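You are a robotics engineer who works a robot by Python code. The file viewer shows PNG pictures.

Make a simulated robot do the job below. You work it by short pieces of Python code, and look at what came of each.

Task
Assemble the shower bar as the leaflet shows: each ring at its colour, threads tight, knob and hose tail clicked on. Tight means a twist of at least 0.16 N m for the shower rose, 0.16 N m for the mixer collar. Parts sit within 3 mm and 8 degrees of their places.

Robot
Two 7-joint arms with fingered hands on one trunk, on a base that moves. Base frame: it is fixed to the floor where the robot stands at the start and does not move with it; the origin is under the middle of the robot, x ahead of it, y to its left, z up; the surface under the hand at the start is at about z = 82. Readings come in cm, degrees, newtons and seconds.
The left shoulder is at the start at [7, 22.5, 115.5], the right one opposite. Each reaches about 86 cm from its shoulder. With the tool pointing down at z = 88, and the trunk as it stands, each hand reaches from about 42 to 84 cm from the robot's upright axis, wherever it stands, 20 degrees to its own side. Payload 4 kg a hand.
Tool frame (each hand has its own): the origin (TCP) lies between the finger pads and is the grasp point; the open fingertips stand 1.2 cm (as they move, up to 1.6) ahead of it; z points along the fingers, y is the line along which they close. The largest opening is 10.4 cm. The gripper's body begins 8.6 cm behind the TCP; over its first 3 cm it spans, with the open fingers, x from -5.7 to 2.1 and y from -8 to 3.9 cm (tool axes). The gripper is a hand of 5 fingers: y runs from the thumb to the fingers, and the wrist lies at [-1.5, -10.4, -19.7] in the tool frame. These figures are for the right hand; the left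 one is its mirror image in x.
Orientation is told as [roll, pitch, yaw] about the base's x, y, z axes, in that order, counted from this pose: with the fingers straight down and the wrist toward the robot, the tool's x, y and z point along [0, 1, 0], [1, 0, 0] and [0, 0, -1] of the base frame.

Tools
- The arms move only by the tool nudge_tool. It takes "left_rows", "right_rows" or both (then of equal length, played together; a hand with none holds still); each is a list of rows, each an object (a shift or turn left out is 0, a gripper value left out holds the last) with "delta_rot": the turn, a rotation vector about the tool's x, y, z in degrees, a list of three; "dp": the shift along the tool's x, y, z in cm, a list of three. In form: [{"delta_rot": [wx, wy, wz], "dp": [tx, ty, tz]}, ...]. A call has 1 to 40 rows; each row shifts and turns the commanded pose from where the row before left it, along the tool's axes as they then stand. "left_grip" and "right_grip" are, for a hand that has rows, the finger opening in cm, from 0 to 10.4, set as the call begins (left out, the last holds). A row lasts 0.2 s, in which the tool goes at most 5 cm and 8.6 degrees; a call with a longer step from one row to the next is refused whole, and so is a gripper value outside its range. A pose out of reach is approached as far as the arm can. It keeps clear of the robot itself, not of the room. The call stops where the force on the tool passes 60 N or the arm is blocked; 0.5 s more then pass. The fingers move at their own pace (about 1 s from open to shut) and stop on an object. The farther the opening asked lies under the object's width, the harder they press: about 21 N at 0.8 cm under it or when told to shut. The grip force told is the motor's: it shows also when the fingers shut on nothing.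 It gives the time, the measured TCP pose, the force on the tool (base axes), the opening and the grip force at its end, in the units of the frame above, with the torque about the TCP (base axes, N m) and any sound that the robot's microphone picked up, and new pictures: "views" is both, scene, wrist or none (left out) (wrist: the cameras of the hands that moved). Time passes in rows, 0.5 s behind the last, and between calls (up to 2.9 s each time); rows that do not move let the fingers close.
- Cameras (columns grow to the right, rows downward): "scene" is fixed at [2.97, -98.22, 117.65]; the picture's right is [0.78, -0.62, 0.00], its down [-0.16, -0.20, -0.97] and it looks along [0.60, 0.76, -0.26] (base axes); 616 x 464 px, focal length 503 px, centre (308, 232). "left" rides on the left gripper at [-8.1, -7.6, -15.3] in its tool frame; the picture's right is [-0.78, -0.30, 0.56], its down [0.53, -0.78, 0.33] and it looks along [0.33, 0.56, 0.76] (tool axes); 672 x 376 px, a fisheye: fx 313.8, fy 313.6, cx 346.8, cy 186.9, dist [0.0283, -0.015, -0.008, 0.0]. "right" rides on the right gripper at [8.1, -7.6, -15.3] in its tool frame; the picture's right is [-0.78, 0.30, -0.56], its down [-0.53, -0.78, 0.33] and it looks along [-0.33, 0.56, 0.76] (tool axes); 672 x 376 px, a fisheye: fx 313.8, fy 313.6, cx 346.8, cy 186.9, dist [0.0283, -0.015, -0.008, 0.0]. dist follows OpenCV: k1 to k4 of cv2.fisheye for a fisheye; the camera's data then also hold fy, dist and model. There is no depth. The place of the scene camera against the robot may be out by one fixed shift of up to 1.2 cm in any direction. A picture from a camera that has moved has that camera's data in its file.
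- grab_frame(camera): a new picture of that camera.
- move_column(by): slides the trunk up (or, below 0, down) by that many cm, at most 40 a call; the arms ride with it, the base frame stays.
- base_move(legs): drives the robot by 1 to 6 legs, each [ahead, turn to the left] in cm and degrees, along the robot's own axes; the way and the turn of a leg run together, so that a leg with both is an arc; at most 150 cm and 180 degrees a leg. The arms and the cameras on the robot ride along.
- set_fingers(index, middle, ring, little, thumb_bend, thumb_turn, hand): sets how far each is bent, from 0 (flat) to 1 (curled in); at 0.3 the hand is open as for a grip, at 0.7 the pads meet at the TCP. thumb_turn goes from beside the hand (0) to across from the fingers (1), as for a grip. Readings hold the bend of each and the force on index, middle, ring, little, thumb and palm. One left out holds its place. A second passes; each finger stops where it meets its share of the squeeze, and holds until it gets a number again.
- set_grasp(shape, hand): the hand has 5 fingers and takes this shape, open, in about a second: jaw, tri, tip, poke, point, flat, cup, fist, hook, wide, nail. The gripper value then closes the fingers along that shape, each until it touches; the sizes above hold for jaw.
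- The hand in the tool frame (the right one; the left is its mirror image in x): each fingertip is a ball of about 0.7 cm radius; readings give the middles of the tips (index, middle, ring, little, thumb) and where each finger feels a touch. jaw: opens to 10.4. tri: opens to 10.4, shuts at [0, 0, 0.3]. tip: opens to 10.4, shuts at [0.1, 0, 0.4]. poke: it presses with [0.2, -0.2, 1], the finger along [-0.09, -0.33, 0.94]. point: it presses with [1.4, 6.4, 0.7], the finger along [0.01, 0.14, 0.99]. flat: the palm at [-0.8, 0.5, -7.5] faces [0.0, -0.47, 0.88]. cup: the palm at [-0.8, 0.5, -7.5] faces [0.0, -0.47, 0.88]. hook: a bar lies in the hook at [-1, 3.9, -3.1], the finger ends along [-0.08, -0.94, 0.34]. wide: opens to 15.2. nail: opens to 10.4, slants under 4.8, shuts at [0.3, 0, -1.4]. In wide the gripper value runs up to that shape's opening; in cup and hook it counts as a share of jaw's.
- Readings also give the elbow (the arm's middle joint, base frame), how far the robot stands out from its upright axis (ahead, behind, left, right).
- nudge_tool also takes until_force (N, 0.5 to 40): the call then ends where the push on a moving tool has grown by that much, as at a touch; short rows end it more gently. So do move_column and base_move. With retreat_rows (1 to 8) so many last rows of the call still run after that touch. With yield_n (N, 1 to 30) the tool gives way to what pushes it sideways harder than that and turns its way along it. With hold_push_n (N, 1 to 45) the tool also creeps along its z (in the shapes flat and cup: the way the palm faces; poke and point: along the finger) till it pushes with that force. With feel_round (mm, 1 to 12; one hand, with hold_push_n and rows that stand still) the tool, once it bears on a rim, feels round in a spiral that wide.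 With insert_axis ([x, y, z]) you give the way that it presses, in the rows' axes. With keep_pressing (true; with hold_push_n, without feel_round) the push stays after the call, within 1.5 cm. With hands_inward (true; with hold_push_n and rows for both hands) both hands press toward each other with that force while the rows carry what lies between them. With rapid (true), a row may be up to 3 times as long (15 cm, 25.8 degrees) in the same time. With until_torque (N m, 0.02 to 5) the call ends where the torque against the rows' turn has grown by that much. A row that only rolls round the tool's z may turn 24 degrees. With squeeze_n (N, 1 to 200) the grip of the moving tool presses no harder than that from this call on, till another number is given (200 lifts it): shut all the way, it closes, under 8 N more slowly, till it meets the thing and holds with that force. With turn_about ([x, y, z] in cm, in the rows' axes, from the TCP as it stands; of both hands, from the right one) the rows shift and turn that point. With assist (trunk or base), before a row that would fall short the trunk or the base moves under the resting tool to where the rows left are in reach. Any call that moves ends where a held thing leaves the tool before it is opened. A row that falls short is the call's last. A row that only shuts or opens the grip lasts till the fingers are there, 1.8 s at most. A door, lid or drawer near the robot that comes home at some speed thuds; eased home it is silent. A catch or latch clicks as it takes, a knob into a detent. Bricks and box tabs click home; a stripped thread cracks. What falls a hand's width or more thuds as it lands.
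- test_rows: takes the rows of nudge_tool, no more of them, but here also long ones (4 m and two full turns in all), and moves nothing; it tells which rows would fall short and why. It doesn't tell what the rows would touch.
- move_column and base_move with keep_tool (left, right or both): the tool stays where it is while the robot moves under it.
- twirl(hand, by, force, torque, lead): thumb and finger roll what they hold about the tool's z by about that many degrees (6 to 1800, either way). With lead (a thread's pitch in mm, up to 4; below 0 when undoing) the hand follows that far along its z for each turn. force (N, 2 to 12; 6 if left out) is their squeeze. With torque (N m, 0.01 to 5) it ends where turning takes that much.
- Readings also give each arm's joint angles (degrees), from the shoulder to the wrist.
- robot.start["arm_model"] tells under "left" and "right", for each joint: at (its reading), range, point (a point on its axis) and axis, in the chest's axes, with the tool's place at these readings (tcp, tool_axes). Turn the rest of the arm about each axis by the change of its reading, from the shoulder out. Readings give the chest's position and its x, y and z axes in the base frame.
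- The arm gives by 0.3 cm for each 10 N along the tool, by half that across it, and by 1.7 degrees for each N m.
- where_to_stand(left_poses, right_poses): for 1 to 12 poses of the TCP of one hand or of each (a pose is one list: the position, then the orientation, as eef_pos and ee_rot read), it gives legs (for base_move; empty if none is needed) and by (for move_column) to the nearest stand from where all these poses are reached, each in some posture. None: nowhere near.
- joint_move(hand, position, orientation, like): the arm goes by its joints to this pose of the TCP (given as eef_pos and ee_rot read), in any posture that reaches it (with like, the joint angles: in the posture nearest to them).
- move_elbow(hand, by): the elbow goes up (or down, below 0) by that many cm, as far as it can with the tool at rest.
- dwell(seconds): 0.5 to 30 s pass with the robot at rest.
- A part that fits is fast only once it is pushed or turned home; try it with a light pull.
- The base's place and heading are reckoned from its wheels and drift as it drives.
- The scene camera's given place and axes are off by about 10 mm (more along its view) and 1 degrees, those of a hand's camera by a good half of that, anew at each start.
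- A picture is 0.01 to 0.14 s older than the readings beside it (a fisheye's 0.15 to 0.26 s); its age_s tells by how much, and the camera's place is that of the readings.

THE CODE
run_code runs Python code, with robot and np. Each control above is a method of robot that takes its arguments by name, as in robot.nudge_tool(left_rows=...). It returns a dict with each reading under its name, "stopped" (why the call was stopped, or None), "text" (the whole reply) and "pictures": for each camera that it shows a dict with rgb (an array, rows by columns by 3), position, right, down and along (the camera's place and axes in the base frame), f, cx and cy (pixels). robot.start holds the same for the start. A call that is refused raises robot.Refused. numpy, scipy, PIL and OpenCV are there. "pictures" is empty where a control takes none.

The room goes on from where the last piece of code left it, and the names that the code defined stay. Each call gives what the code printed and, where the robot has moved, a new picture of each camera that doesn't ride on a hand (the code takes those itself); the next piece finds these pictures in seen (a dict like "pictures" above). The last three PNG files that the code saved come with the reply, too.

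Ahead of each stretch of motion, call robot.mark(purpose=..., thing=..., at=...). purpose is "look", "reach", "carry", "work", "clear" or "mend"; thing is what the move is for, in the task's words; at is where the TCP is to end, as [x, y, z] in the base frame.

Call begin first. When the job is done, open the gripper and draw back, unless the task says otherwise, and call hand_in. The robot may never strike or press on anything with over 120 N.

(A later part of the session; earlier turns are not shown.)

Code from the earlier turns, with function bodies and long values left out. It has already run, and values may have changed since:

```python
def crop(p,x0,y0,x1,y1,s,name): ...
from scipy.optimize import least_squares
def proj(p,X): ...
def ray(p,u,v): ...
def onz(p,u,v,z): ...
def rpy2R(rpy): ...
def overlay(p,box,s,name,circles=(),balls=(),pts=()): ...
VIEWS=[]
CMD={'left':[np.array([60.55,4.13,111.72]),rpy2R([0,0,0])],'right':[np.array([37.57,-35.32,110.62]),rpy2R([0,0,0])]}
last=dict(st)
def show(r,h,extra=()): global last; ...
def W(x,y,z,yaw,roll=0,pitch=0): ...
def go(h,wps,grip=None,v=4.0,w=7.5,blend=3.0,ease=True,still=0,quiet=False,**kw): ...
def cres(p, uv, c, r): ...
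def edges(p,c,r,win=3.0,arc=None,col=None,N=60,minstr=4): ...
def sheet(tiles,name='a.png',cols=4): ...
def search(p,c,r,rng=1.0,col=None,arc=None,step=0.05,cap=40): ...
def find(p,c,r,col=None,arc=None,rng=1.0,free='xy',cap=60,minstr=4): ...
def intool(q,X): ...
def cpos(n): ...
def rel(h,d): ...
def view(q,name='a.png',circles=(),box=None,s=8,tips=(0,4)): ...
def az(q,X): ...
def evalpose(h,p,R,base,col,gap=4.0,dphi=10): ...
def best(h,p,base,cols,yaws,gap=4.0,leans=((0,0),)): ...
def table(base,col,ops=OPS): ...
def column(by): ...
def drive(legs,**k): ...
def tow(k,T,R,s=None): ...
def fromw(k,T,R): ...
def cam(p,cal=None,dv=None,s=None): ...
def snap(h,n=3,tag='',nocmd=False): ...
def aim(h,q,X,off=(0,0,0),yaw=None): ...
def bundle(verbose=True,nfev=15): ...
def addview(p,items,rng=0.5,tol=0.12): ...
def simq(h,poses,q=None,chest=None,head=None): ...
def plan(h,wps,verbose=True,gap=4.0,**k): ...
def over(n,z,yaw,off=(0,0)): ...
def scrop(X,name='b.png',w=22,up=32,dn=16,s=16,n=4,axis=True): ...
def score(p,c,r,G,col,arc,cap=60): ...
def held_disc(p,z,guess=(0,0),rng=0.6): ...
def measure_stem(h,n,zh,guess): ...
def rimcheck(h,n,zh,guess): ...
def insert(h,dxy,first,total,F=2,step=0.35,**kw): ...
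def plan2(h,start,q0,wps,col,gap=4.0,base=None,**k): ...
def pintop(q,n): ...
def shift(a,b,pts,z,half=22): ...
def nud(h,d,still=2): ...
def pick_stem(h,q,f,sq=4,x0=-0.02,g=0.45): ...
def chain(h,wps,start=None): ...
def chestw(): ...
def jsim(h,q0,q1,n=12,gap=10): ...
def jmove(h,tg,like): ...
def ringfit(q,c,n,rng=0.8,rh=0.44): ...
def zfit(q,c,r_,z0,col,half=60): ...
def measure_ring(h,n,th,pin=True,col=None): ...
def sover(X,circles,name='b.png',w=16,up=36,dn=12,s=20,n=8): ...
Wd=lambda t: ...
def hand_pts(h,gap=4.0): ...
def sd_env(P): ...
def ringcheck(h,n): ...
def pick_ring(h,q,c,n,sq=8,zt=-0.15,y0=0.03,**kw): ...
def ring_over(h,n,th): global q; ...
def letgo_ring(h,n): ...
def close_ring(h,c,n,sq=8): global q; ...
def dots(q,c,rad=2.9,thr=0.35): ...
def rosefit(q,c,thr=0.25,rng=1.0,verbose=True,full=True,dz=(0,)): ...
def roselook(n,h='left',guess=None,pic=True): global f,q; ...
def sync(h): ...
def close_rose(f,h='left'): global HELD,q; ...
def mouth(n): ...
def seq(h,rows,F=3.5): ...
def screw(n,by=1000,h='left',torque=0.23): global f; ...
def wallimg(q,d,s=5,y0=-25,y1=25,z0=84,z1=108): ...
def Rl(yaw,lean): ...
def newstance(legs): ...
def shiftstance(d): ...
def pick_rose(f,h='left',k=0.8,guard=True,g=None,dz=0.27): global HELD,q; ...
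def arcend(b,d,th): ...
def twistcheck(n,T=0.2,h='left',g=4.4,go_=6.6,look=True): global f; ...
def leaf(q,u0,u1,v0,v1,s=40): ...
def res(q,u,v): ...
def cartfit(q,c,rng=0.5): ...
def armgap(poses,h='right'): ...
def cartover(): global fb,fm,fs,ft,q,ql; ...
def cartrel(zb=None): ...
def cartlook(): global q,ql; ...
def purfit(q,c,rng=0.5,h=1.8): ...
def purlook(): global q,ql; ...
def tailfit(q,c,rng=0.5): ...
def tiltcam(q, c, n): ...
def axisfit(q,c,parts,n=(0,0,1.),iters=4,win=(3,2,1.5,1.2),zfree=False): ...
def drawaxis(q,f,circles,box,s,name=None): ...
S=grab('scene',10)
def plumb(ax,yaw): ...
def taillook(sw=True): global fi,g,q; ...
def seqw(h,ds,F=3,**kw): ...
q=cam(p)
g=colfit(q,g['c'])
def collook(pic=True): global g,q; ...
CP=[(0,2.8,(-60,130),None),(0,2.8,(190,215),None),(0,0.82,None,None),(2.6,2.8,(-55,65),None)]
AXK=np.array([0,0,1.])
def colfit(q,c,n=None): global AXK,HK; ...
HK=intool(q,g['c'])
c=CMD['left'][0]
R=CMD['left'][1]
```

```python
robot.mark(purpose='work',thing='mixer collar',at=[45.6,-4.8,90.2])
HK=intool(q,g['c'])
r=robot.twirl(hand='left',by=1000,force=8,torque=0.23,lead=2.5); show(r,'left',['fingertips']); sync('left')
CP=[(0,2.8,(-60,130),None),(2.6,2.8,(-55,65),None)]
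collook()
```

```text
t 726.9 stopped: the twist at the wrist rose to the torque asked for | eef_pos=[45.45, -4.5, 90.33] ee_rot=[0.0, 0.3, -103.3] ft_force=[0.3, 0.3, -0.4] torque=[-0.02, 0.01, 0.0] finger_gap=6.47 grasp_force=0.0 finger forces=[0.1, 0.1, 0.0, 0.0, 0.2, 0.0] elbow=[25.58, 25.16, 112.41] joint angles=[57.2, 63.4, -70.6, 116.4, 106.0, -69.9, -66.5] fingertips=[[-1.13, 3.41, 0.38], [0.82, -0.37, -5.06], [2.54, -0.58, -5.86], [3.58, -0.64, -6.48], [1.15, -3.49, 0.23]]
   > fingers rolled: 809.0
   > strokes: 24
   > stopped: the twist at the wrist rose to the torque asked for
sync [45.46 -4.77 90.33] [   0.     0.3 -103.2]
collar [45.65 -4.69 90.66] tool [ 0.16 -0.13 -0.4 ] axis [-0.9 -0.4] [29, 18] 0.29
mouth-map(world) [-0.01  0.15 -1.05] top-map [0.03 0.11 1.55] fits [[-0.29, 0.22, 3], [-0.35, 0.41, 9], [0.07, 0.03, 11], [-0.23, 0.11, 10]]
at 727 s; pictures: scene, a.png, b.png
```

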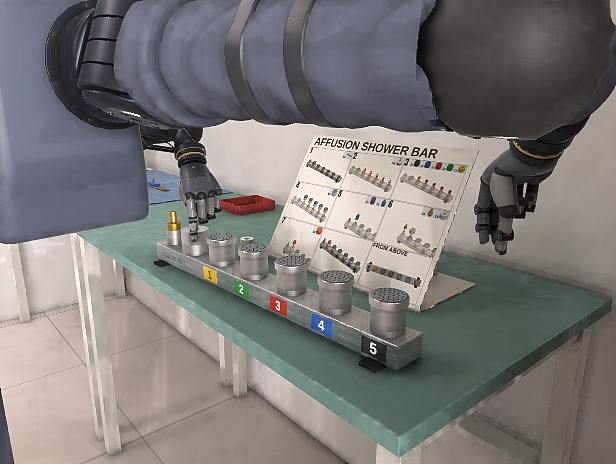

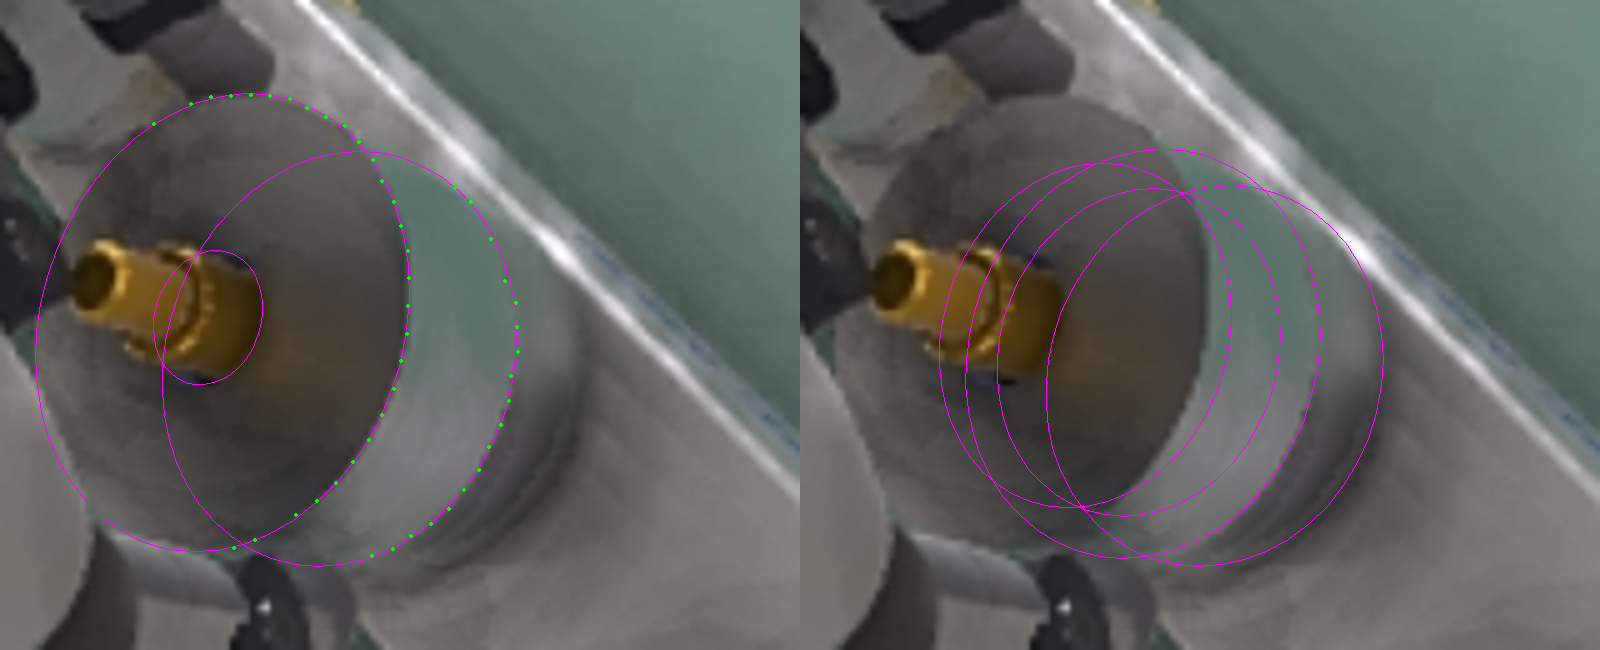

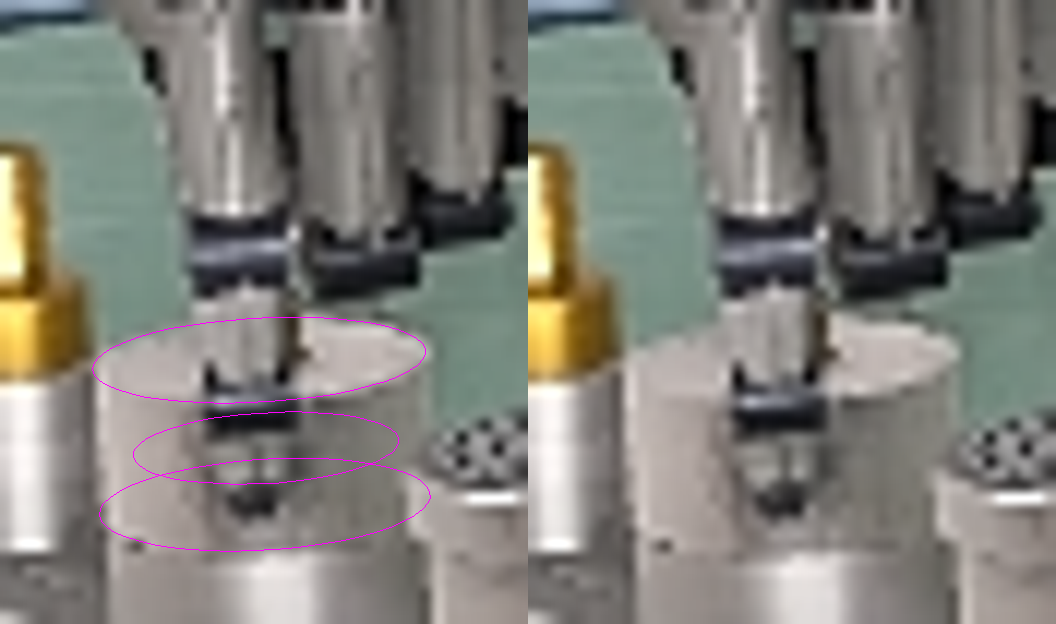

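```python
print([(i,v['tag']) for i,v in enumerate(VIEWS) if v.get('hand')=='left' and 20<proj(cam(v),[68,33,83.5])[0]<650 and 15<proj(cam(v),[68,33,83.5])[1]<360][-12:])
sc=cam(S); crop(S,192,198,228,228,24,'a.png')
im=S['rgb'][195:232,190:230].astype(float); m=(im[...,0]-im[...,2]>55)&(im[...,0]-im[...,1]>30); vv,uu=np.nonzero(m); print(uu.min()+190,uu.max()+190,vv.min()+195,vv.max()+195)
u0=(uu.min()+uu.max())/2+190; Xb=onz(sc,u0,vv.max()+195.5,81.95); d=Xb-sc['position']; rk=(uu.max()-uu.min()+1)/2*(d@sc['along'])/sc['f']; K=Xb+rk*np.r_[d[:2]/np.linalg.norm(d[:2]),0]; print(Xb,rk,K)
```

```text
[(0, 'start'), (20, 'hoverA'), (21, 'pre'), (22, 'grip'), (23, 'grip'), (85, 'blue2'), (86, 'blue3'), (87, 'pre'), (88, 'grip')]
192 229 199 231
[61.18 19.39 81.95] 5.05424842078556 [63.44 23.91 81.95]
at 727 s; pictures: a.png
```

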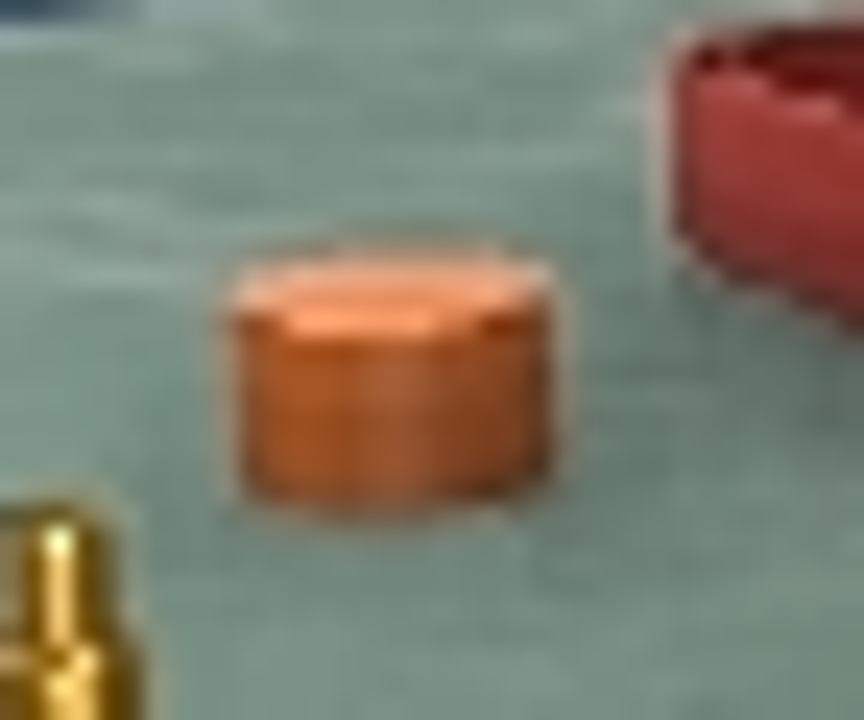

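```python
px=lambda a,b:(192+a/24-.5,198+b/24-.5)
Xb=onz(sc,*px(395,520),81.95); d=Xb-sc['position']; rk=(557-232)/24/2*(d@sc['along'])/sc['f']; K=Xb+rk*np.r_[d[:2]/np.linalg.norm(d[:2]),0]
dt=ray(sc,*px(393,297)); s_=((K-sc['position'])[:2]@dt[:2])/(dt[:2]@dt[:2]); K[2]=(sc['position']+s_*dt)[2]; print(K,rk)
ims=[]
for i in (0,20,85):
    q_=cam(VIEWS[i]); uv=proj(q_,K).astype(int); ims.append(overlay(q_,(max(0,uv[0]-40),max(0,uv[1]-40),max(0,uv[0]-40)+80,max(0,uv[1]-40)+80),5,None,circles=[(K,rk)]))
sheet(ims,'a.png')
c=CMD['left'][0]; R=CMD['left'][1]
for yaw in (-25,-15):
    wps=[(c+[0,0,5],R),W(54,8,95,-75),over(K,91,yaw),over(K,88,yaw)]; plan('left',wps+[over(K,84,yaw)],gap=7)
```

```text
[67.65 33.58 84.27] 1.9727255385564846
rows 16 err 0.40 arm clear 9.7@15 hand 14.5@5 pt10 margin j4 5 end q [ 67.  41. -61.  11. 111. -64. -78.] elbow [ 37.  18. 112.] | left hand would fall short: row 15 (row 15: the arm is stretched; short by 0.7 cm and 0.0 degrees; the last pose is in reach with the trunk moved by -5.0 cm; with assist the robot looks for a place from which the rows are in reach)
rows 16 err 0.01 arm clear 9.6@15 hand 14.5@5 pt10 margin j4 26 end q [ 62.  49. -63.  29. 109. -54. -59.] elbow [ 33.  21. 111.] | every row is in reach
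at 727 s; pictures: scene, a.png
```

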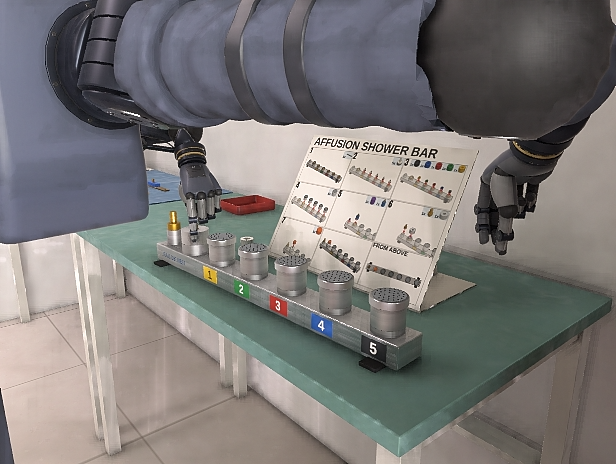

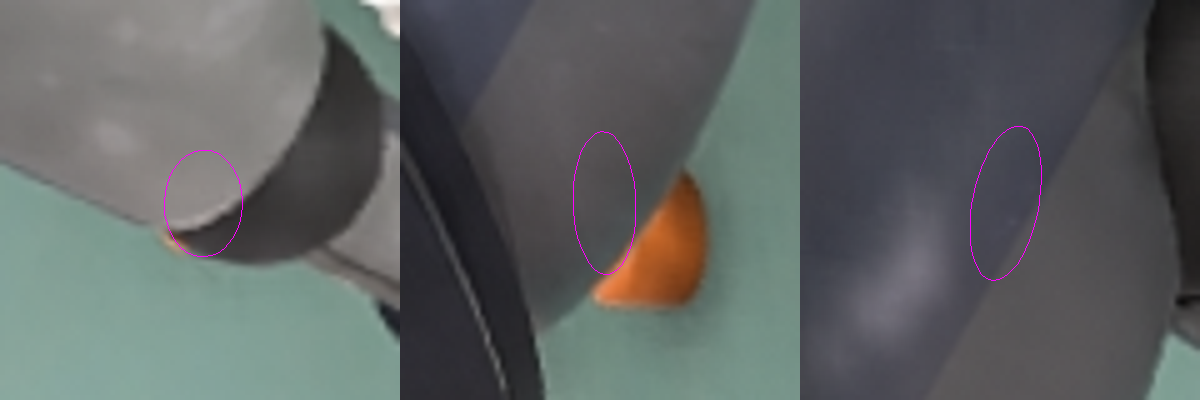

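```python
K[1]=33.9
robot.mark(purpose='reach',thing='knob',at=[67.7,33.9,83.9])
c=CMD['left'][0]; R=CMD['left'][1]
wps=[(c+[0,0,5],R),W(54,8,95,-75),over(K,91,-8),over(K,88,-8)]
plan('left',wps+[over(K,84,-8)],gap=7)
r=go('left',wps,grip=6.8,still=1)
r=robot.set_grasp(shape='tri',hand='left'); show(r,'left')
OR=[1,0,-0.8]
p=snap('left',5,'knobh',True); q=cam(p); c0=search(q,K,rk,1.8,OR,None,step=0.1); a=az(q,c0)
ft=find(q,c0,rk,OR,arc=(a+75,a+285),rng=0.8,free='r'); fb=find(q,ft['c']-[0,0,2.32],ft['r'],OR,arc=(a-70,a+70),rng=0.5); print(ft['c'],ft['r'],fb['c'],intool(q,ft['c']))
view(q,'a.png',circles=[(ft['c'],ft['r']),(fb['c'],ft['r'])],box=(300,180,440,310),s=7,tips=()); crop(q,0,0,672,376,2,'b.png')
```

```text
rows 17 err 0.01 arm clear 9.6@16 hand 14.5@5 pt10 margin j4 26 end q [ 61.  52. -65.  37. 105. -48. -47.] elbow [ 31.  22. 111.] | every row is in reach
t 730.8 stopped: None | eef_pos=[67.41, 34.28, 87.95] ee_rot=[0.0, 0.3, -7.8] ft_force=[-0.3, 0.0, 0.3] torque=[-0.01, 0.0, 0.02] finger_gap=6.98 grasp_force=0.1 finger forces=[0.1, 0.0, 0.0, 0.0, 0.0, 0.0] elbow=[29.99, 23.56, 112.59] joint angles=[63.7, 56.0, -64.5, 42.8, 100.9, -51.3, -40.3]
   > left joints allow a turn about the tool's z of: [10.0, -120.0]
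t 731.7 stopped: None | eef_pos=[67.4, 34.29, 87.93] ee_rot=[0.0, 0.4, -7.8] ft_force=[0.6, -0.2, -0.2] torque=[0.01, -0.01, 0.0] finger_gap=9.57 grasp_force=0.1 finger forces=[0.0, 0.1, 0.0, 0.0, 0.0, 0.0] elbow=[29.99, 23.56, 112.59] joint angles=[63.7, 56.0, -64.5, 42.8, 100.9, -51.3, -40.3]
[68.13 34.23 84.27] 1.9596839471459155 [68.2  34.28 81.95] [0.3  0.76 3.55]
at 732 s; pictures: scene, a.png, b.png
```

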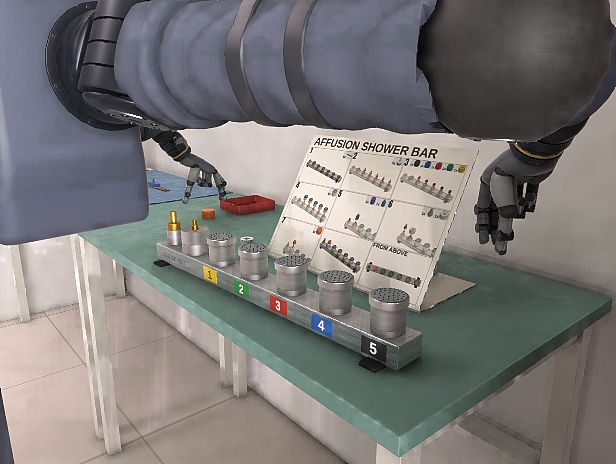

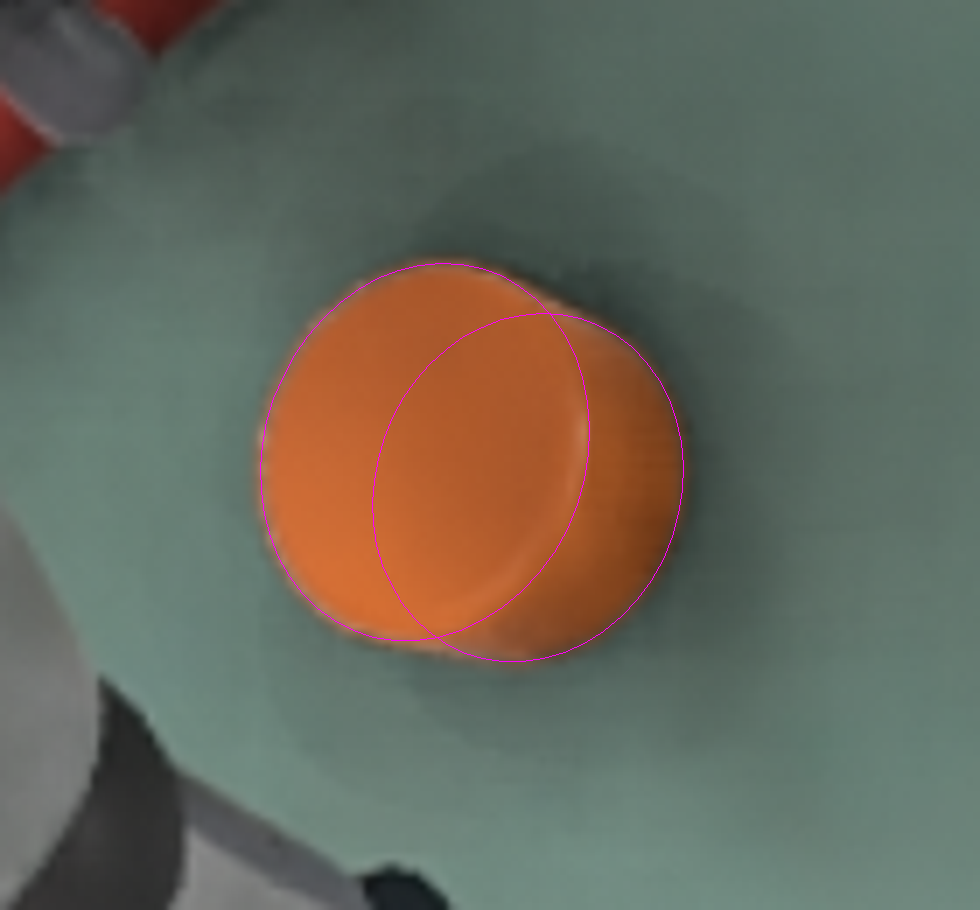

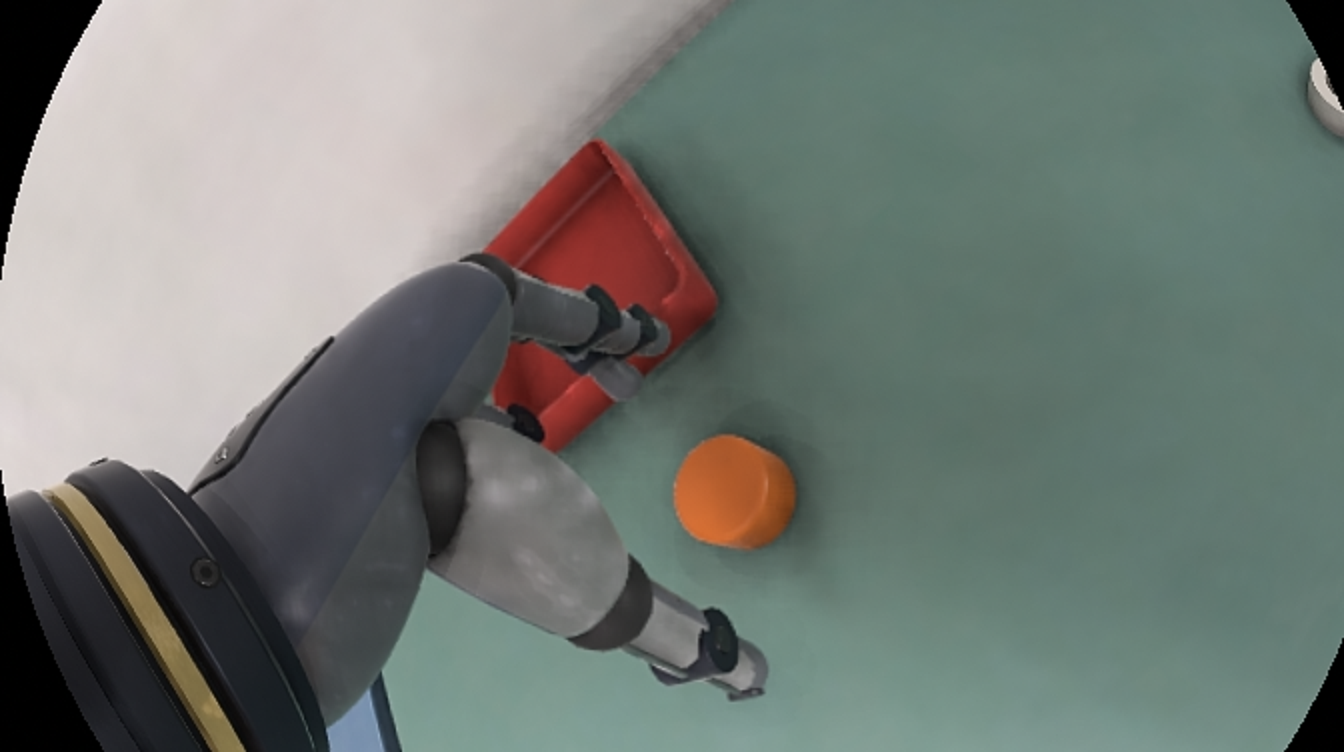

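```python
t=intool(q,ft['c']); tg=rel('left',[t[0]*0.85,(t[1]-0.05)*0.85,t[2]+0.5])
r=go('left',[(tg[0]+[0,0,2.3],tg[1]),tg],grip=5.7,v=1.0,blend=1,still=2)
KP=[(0,1.96,(75,285),OR),(2.2,1.96,(-70,70),OR)]
def knobfit(q,c,ax=(0,0,1.)):
    a=az(q,c); f0=find(q,c,1.96,OR,arc=(a+75,a+285),rng=0.5); g=axisfit(q,f0['c'],KP,n=-(q['R']@np.array(ax)),win=(3,2,1.5,1.2))
    print('knob',g['c'].round(2),'tool',intool(q,g['c']).round(2),'axis',np.degrees(q['R'].T@-g['n'])[:2].round(1),g['N'],round(g['rms'],2)); return g
p=snap('left',4,'knobpre',True); q=cam(p); g=knobfit(q,ft['c']-[0,0,0.12]); t=intool(q,g['c'])
drawaxis(q,g,[(0,1.96),(2.2,1.96)],(290,180,420,300),5,'b.png')
assert np.abs(t[:2]).max()<0.33 and abs(t[2]+0.4)<0.3
r=robot.nudge_tool(left_rows=[{'dp':[0,0,0]}]*6,left_grip=2.4,squeeze_n=12); show(r,'left',['fingertips','touch','mean force'])
p=snap('left',4,'knobgrip',True); q=cam(p); g=knobfit(q,g['c']); HN=intool(q,g['c']); AXN0=q['R'].T@-g['n']
drawaxis(q,g,[(0,1.96),(2.2,1.96)],(290,180,420,300),5,'a.png')
```

```text
t 733.6 stopped: None | eef_pos=[68.16, 34.27, 83.8] ee_rot=[0.0, 0.3, -7.8] ft_force=[1.3, -0.2, 1.0] torque=[0.0, -0.03, 0.02] finger_gap=5.6 grasp_force=0.1 finger forces=[0.1, 0.0, 0.1, 0.1, 0.1, 0.0] elbow=[32.24, 21.46, 110.4] joint angles=[61.4, 49.9, -61.9, 32.3, 102.8, -49.8, -48.1]
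   > left joints allow a turn about the tool's z of: [0.0, -110.0]
knob [68.19 34.17 84.15] tool [ 0.13  0.05 -0.43] axis [1.5 1.8] [35, 23] 0.13
t 735.6 stopped: None | eef_pos=[68.14, 34.29, 83.83] ee_rot=[0.0, 0.4, -7.8] ft_force=[0.7, -0.5, -0.6] torque=[0.01, -0.01, 0.01] finger_gap=3.17 grasp_force=12.1 finger forces=[5.4, 6.4, 0.1, 0.0, 11.6, 0.1] elbow=[32.44, 21.18, 110.4] joint angles=[61.5, 49.9, -62.0, 32.3, 102.8, -49.8, -48.1] fingertips=[[-0.9, 2.21, 0.35], [0.94, 2.28, 0.4], [2.5, -0.57, -6.45], [3.6, -0.67, -6.9], [-0.04, -2.4, 0.25]] touch=[[-0.75, 1.78, 0.39], [0.68, 1.85, 0.47], None, None, [-0.13, -2.08, 0.36]] mean force=[0.1, 0.08, 0.32]
   > left joints allow a turn about the tool's z of: [0.0, -110.0]
knob [67.9  34.11 84.15] tool [ 0.02 -0.21 -0.4 ] axis [2.6 3.8] [32, 19] 0.22
at 736 s; pictures: scene, b.png, a.png
```

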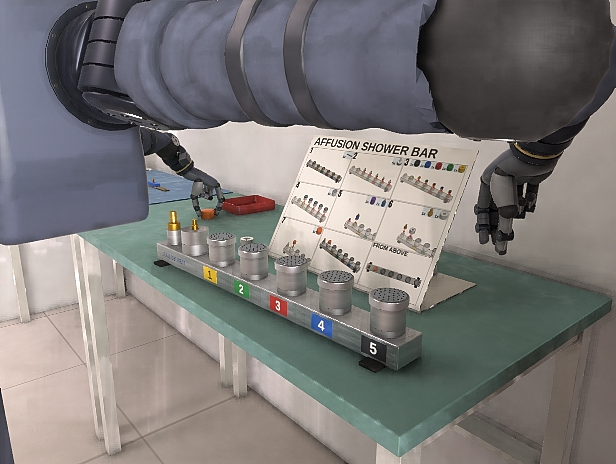

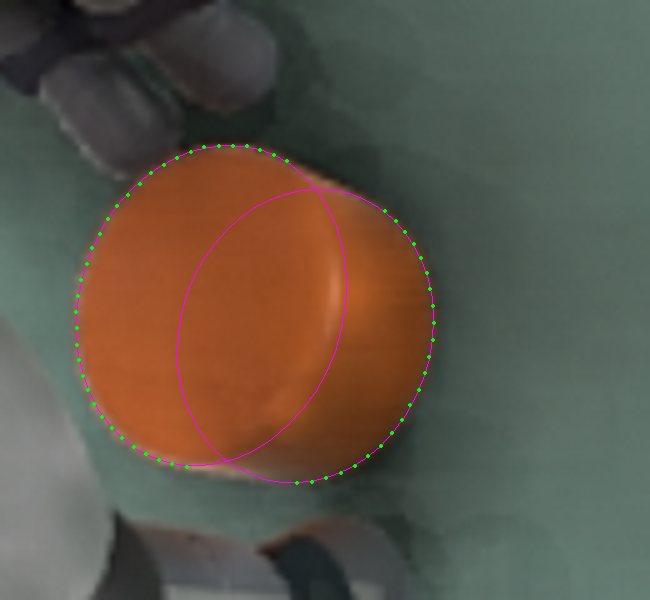

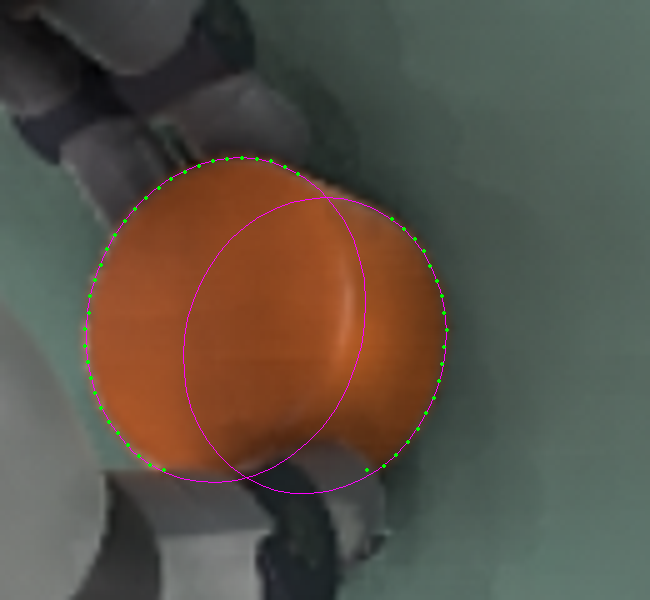

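```python
KP=[(0,1.96,(75,285),OR),(2.1,1.96,(-70,45),OR)]
sync('left'); CMD['left'][1]=rpy2R([0,0,-7.7]); SP=np.array([45.62,-4.75,92.72])
robot.mark(purpose='carry',thing='knob',at=[45.6,-4.75,93.2])
c=CMD['left'][0]; off=np.array([0.03,-0.15])
wps=[(c+[-1,-1,6],CMD['left'][1]),W(57,12,96,-60),W(50,-2,97,-90),over(SP,96.5,-98,off),over(SP,95.3,-98,off)]
plan('left',wps,gap=3.9)
r=go('left',wps,still=3)
def knoblook():
    global q,g,HN
    p=snap('left',6,'knobover',True); q=cam(p); g=knobfit(q,Wd(HN)); HN=intool(q,g['c']); b=g['c']-2.2*g['n']
    a=az(q,SP); s=find(q,np.r_[SP[:2],90.62],2.8,None,arc=(a-70,a+70),rng=0.35,minstr=1.2); s2=find(q,np.r_[SP[:2],85.8],2.8,None,arc=(a-60,a+60),rng=0.35,minstr=1.2)
    print('mouth',b.round(2),'collar',s['c'].round(2),s['n'],'foot',s2['c'].round(2),s2['n'],'move(world)',(s['c']-b).round(2))
    A=drawaxis(q,g,[(0,1.96),(2.1,1.96)],(295,190,445,310),5); B=overlay(q,(295,190,445,310),5,None,circles=[(s['c'],2.8),(s['c'],0.82),(s2['c'],2.8)]); sheet([A,B],'a.png')
    d=np.r_[s['c'][:2]-cpos('mix')[:2],0]; sover(SP,[(np.r_[cpos('mix')[:2],92.72],0.48),(np.r_[cpos('mix')[:2],90.62],2.8),(b-d,1.96)],up=20,dn=20,w=18,s=15); return b,s
b,s=knoblook()
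```

```text
sync [68.08 34.06 83.83] [-0.   0.4 -7.7]
rows 16 err 0.01 arm clear 11.5@0 hand 14.0@11 pt11 margin j4 24 end q [ 60.  65. -65. 120. 108. -72. -58.] elbow [ 25.  26. 114.] | every row is in reach
t 739.5 stopped: None | eef_pos=[45.45, -4.83, 95.21] ee_rot=[-0.4, -0.1, -98.2] ft_force=[0.1, -0.4, -0.5] torque=[-0.03, -0.01, 0.01] finger_gap=3.22 grasp_force=12.0 finger forces=[5.2, 6.9, 0.0, 0.0, 11.6, 0.1] elbow=[24.9, 25.74, 114.1] joint angles=[59.6, 65.1, -65.8, 119.6, 108.6, -71.8, -58.2]
   > left joints allow a turn about the tool's z of: [150.0, -70.0]
knob [45.63 -4.85 95.59] tool [ 0.03 -0.19 -0.4 ] axis [3.2 2.8] [35, 14] 0.38
mouth [45.72 -4.98 93.4 ] collar [45.62 -4.83 90.62] 22 foot [45.41 -4.8  85.8 ] 12 move(world) [-0.1   0.16 -2.78]
at 740 s; pictures: scene, a.png, b.png
```

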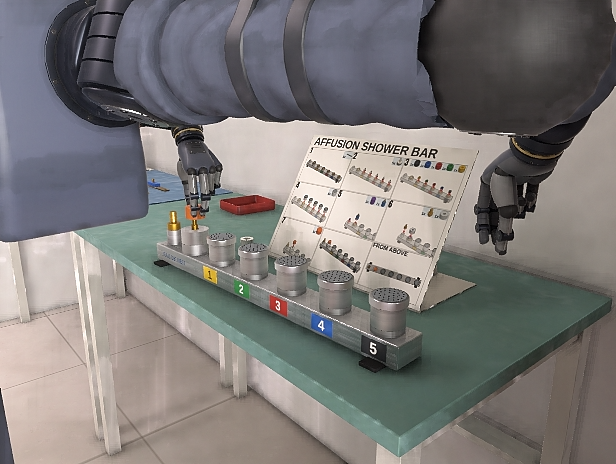

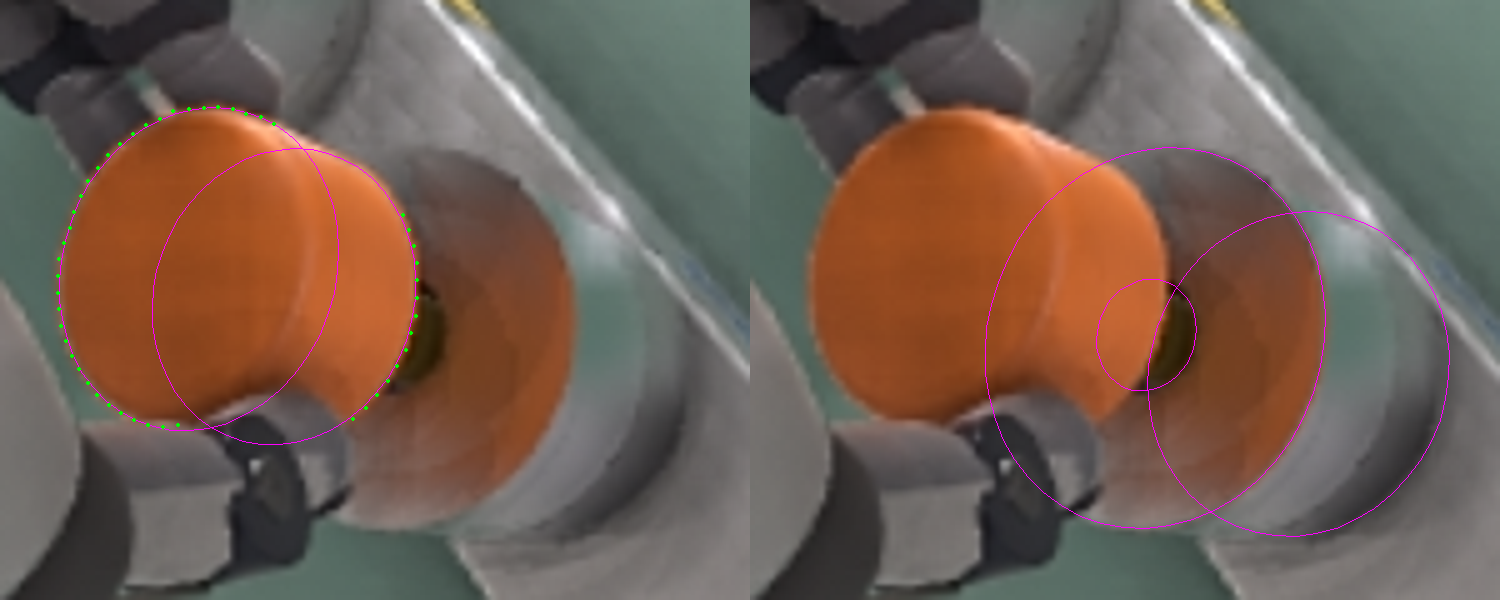

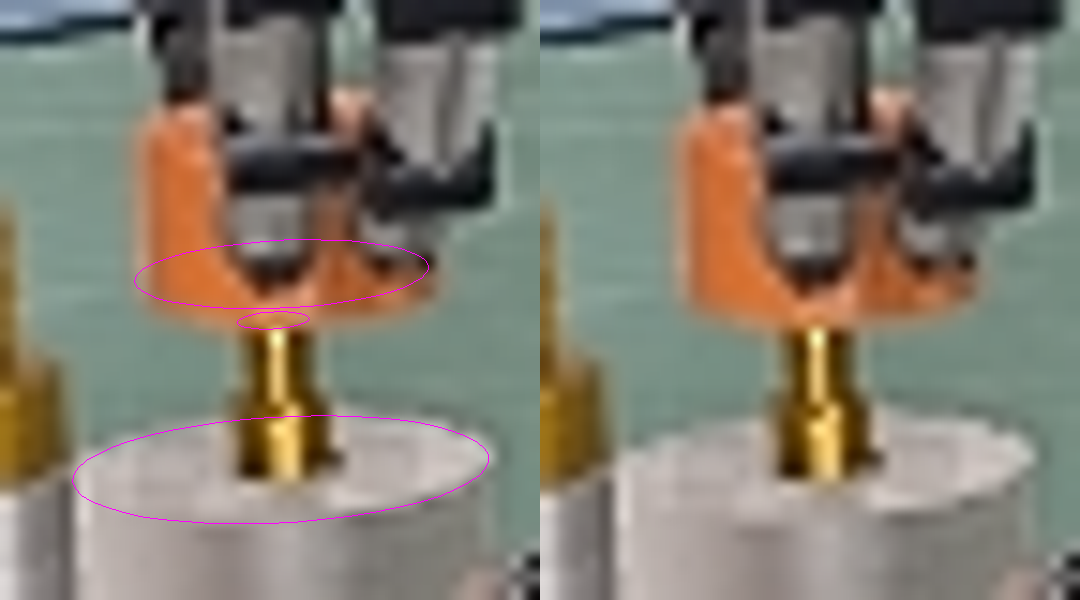

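```python
R=CMD['left'][1]; nud('left',R.T@np.array([-0.11,0.14,-0.15]),still=2)
HN=np.array([0.15,-0.07,-0.15])
b,s=knoblook()
```

```text
nudged [-0.13 -0.12  0.15] None
knob [45.75 -4.89 95.1 ] tool [ 0.33  0.06 -0.15] axis [-0.3  0.5] [35, 2] 0.37
mouth [45.72 -4.91 92.9 ] collar [45.69 -4.71 90.62] 23 foot [45.47 -4.5  85.8 ] 11 move(world) [-0.03  0.2  -2.28]
at 740 s; pictures: scene, a.png, b.png
```

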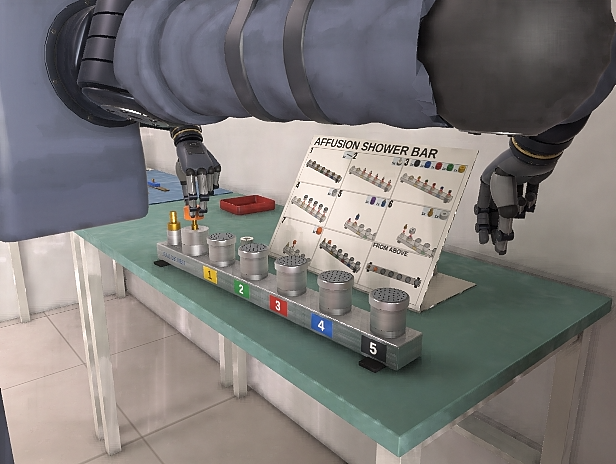

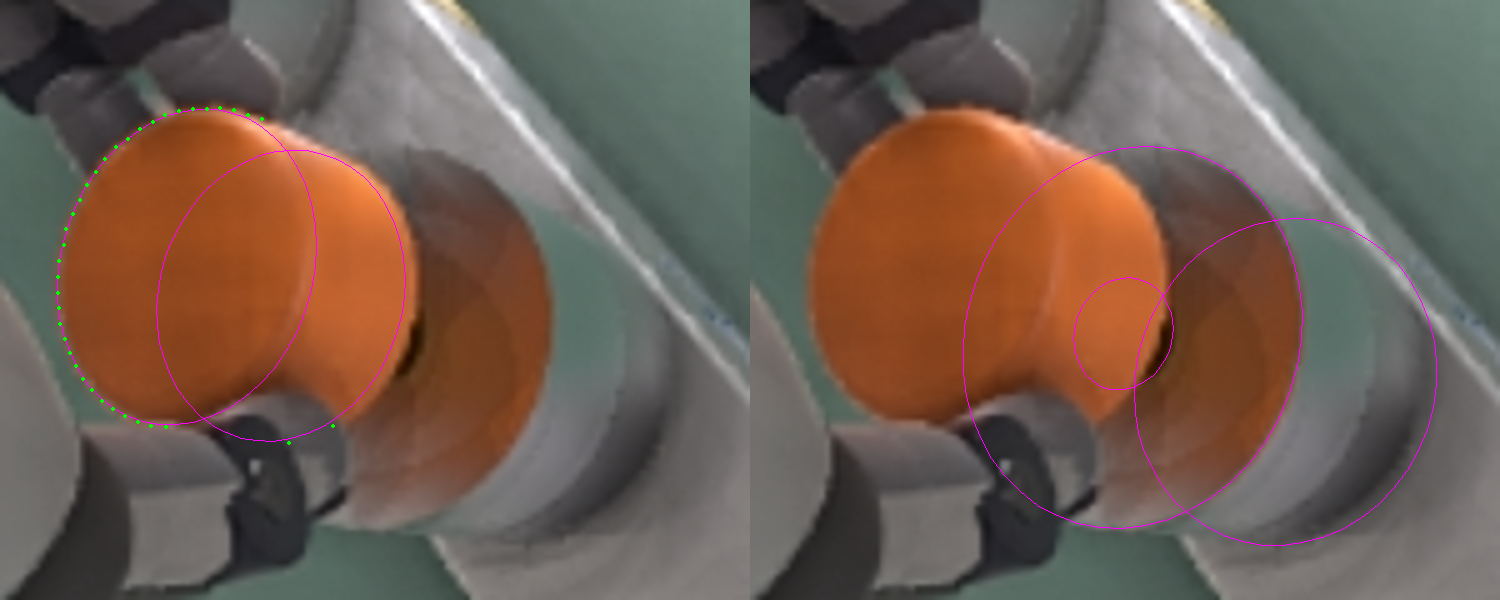

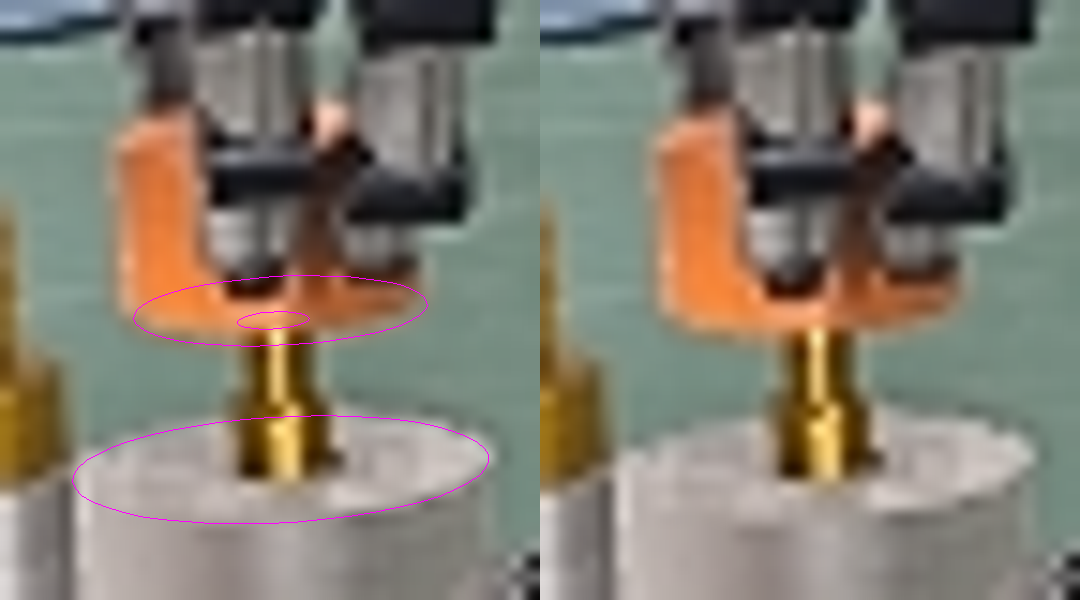

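```python
def knobup(q,z):
    c=Wd([0.2,0,z]); a=az(q,c)
    for w in (3,2,1.5):
        e1=edges(q,c,1.96,w,(a+75,a+285),OR,minstr=2); e2=edges(q,c-[0,0,2.1],1.96,w,(a-70,a+45),[1,0.5,0],minstr=2)
        s_=least_squares(lambda x:np.r_[cres(q,e1,[x[0],x[1],c[2]],x[2]),cres(q,e2,[x[0],x[1],c[2]-2.1],x[2])],[c[0],c[1],1.96],loss='cauchy',f_scale=.5); c[:2]=s_.x[:2]
    return c,s_.x[2],len(e1),len(e2),s_.fun.std()
for z in (-0.4,-0.25,-0.1):
    c,r_,n1,n2,sd=knobup(q,z); print(z,intool(q,c).round(2),round(r_,3),n1,n2,round(sd,2))
    for zc in (90.62,90.75):
        a=az(q,SP); s=find(q,np.r_[SP[:2],zc],2.8,None,arc=(a-100,a+100),rng=0.3,minstr=1.2); m=(s['c']-c)[:2]; print('    collar z',zc,'move',m.round(2),'across %.2f along %.2f'%(m@[0.91,-0.41],m@[0.41,0.91]))
```

```text
-0.4 [ 0.1  -0.12 -0.4 ] 1.985 35 18 0.43
    collar z 90.62 move [ 0.15 -0.02] across 0.14 along 0.04
    collar z 90.75 move [0.11 0.02] across 0.09 along 0.07
-0.25 [ 0.18 -0.04 -0.25] 2.01 35 17 0.38
    collar z 90.62 move [0.08 0.07] across 0.04 along 0.09
    collar z 90.75 move [0.04 0.11] across -0.01 along 0.12
-0.1 [ 0.27  0.04 -0.1 ] 2.035 35 15 0.38
    collar z 90.62 move [0.01 0.16] across -0.06 along 0.15
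    collar z 90.75 move [-0.03  0.2 ] across -0.11 along 0.17
at 740 s; pictures: none, as the robot has not moved
```

```python
r=seqw('left',[[0.07,0.04,-0.08]]+[[0,0,-0.12]]*4+[[0,0,-0.15]]*9,F=5)
p=snap('left',4,'knobon',True); q=cam(p); view(q,'a.png',box=(295,190,445,310),s=5,tips=())
sover(SP,[(np.r_[cpos('mix')[:2],92.72],0.48),(np.r_[cpos('mix')[:2],91.5],0.7)],up=20,dn=20,w=18,s=15)
```

```text
t 743.7 stopped: stopped in row 14 (left hand): the force on the tool changed by as much as was asked; the commanded pose now lies on the row's line, as far along as the tool got | eef_pos=[45.34, -4.43, 93.59] ee_rot=[-0.3, -0.1, -98.3] ft_force=[-0.7, 0.0, 1.2] torque=[-0.01, -0.02, 0.0] finger_gap=3.13 grasp_force=11.6 finger forces=[5.4, 5.9, 0.0, 0.0, 11.5, 0.0] elbow=[24.62, 25.91, 113.54] joint angles=[57.6, 65.5, -66.4, 119.1, 107.4, -70.4, -59.9] touch=[[-0.7, 1.75, 0.39], [0.79, 1.77, 0.39], None, None, [0.01, -2.07, 0.32]]
   > left joints allow a turn about the tool's z of: [160.0, -70.0]
   > heard: snap
at 744 s; pictures: scene, a.png, b.png
```

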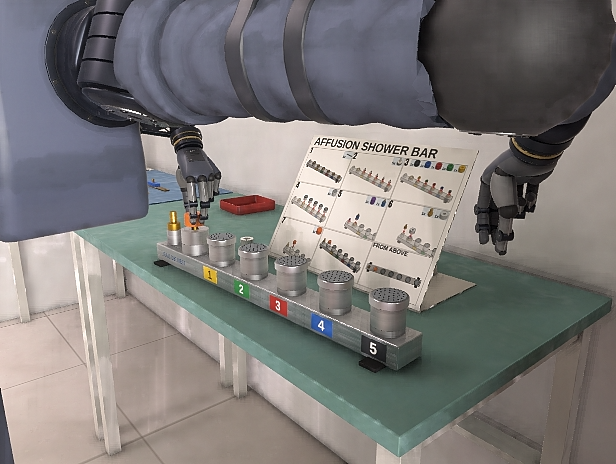

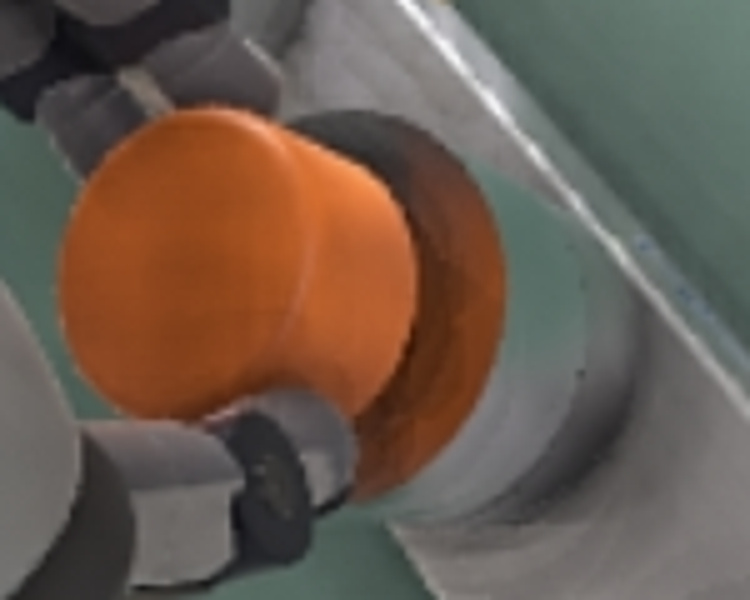

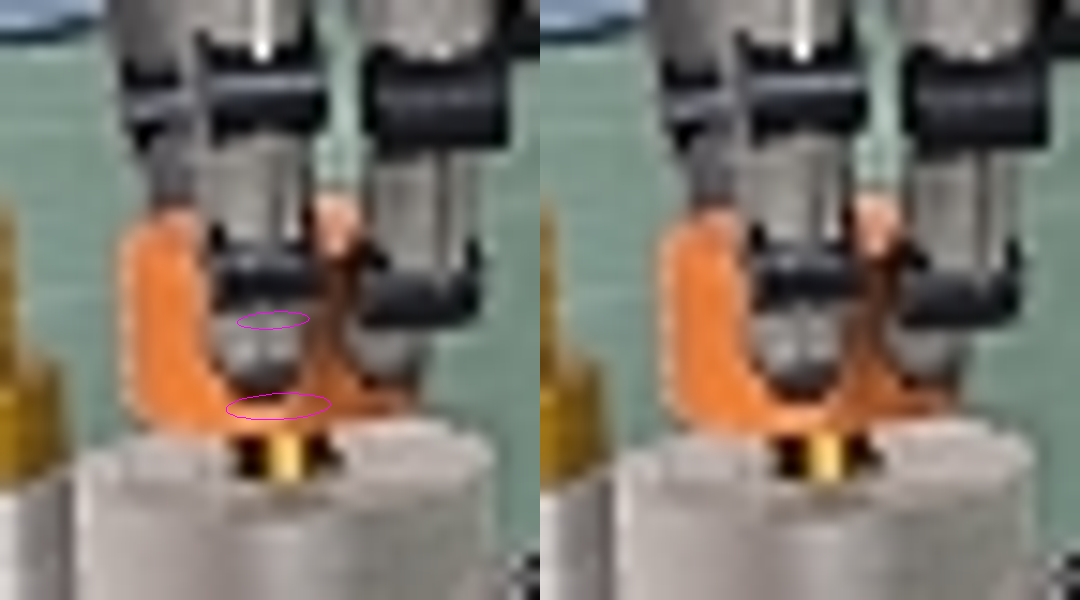

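```python
robot.mark(purpose='work',thing='knob',at=[45.4,-4.6,93.8])
z0=last['left_eef_pos'][2]
r=seqw('left',[[0,0,0.07]]*8,F=4); print('rose by',r['left_eef_pos'][2]-z0)
sover(SP,[(np.r_[cpos('mix')[:2],91.5],0.7)],up=20,dn=20,w=18,s=15)
```

```text
t 745.7 stopped: stopped in row 7 (left hand): the force on the tool changed by as much as was asked; the commanded pose now lies on the row's line, as far along as the tool got | eef_pos=[45.56, -4.36, 93.81] ee_rot=[-0.3, -0.2, -98.3] ft_force=[-0.3, -0.1, -0.6] torque=[-0.05, -0.02, 0.03] finger_gap=3.14 grasp_force=12.0 finger forces=[5.1, 6.9, 0.0, 0.0, 10.9, 0.0] elbow=[24.7, 25.97, 113.58] joint angles=[57.7, 65.6, -66.1, 119.2, 107.7, -70.6, -59.8] touch=[[-0.72, 1.84, 0.55], [0.69, 1.81, 0.41], None, None, [-0.01, -2.02, 0.32]]
   > left joints allow a turn about the tool's z of: [160.0, -70.0]
rose by 0.21999999999999886
at 746 s; pictures: scene, b.png
```

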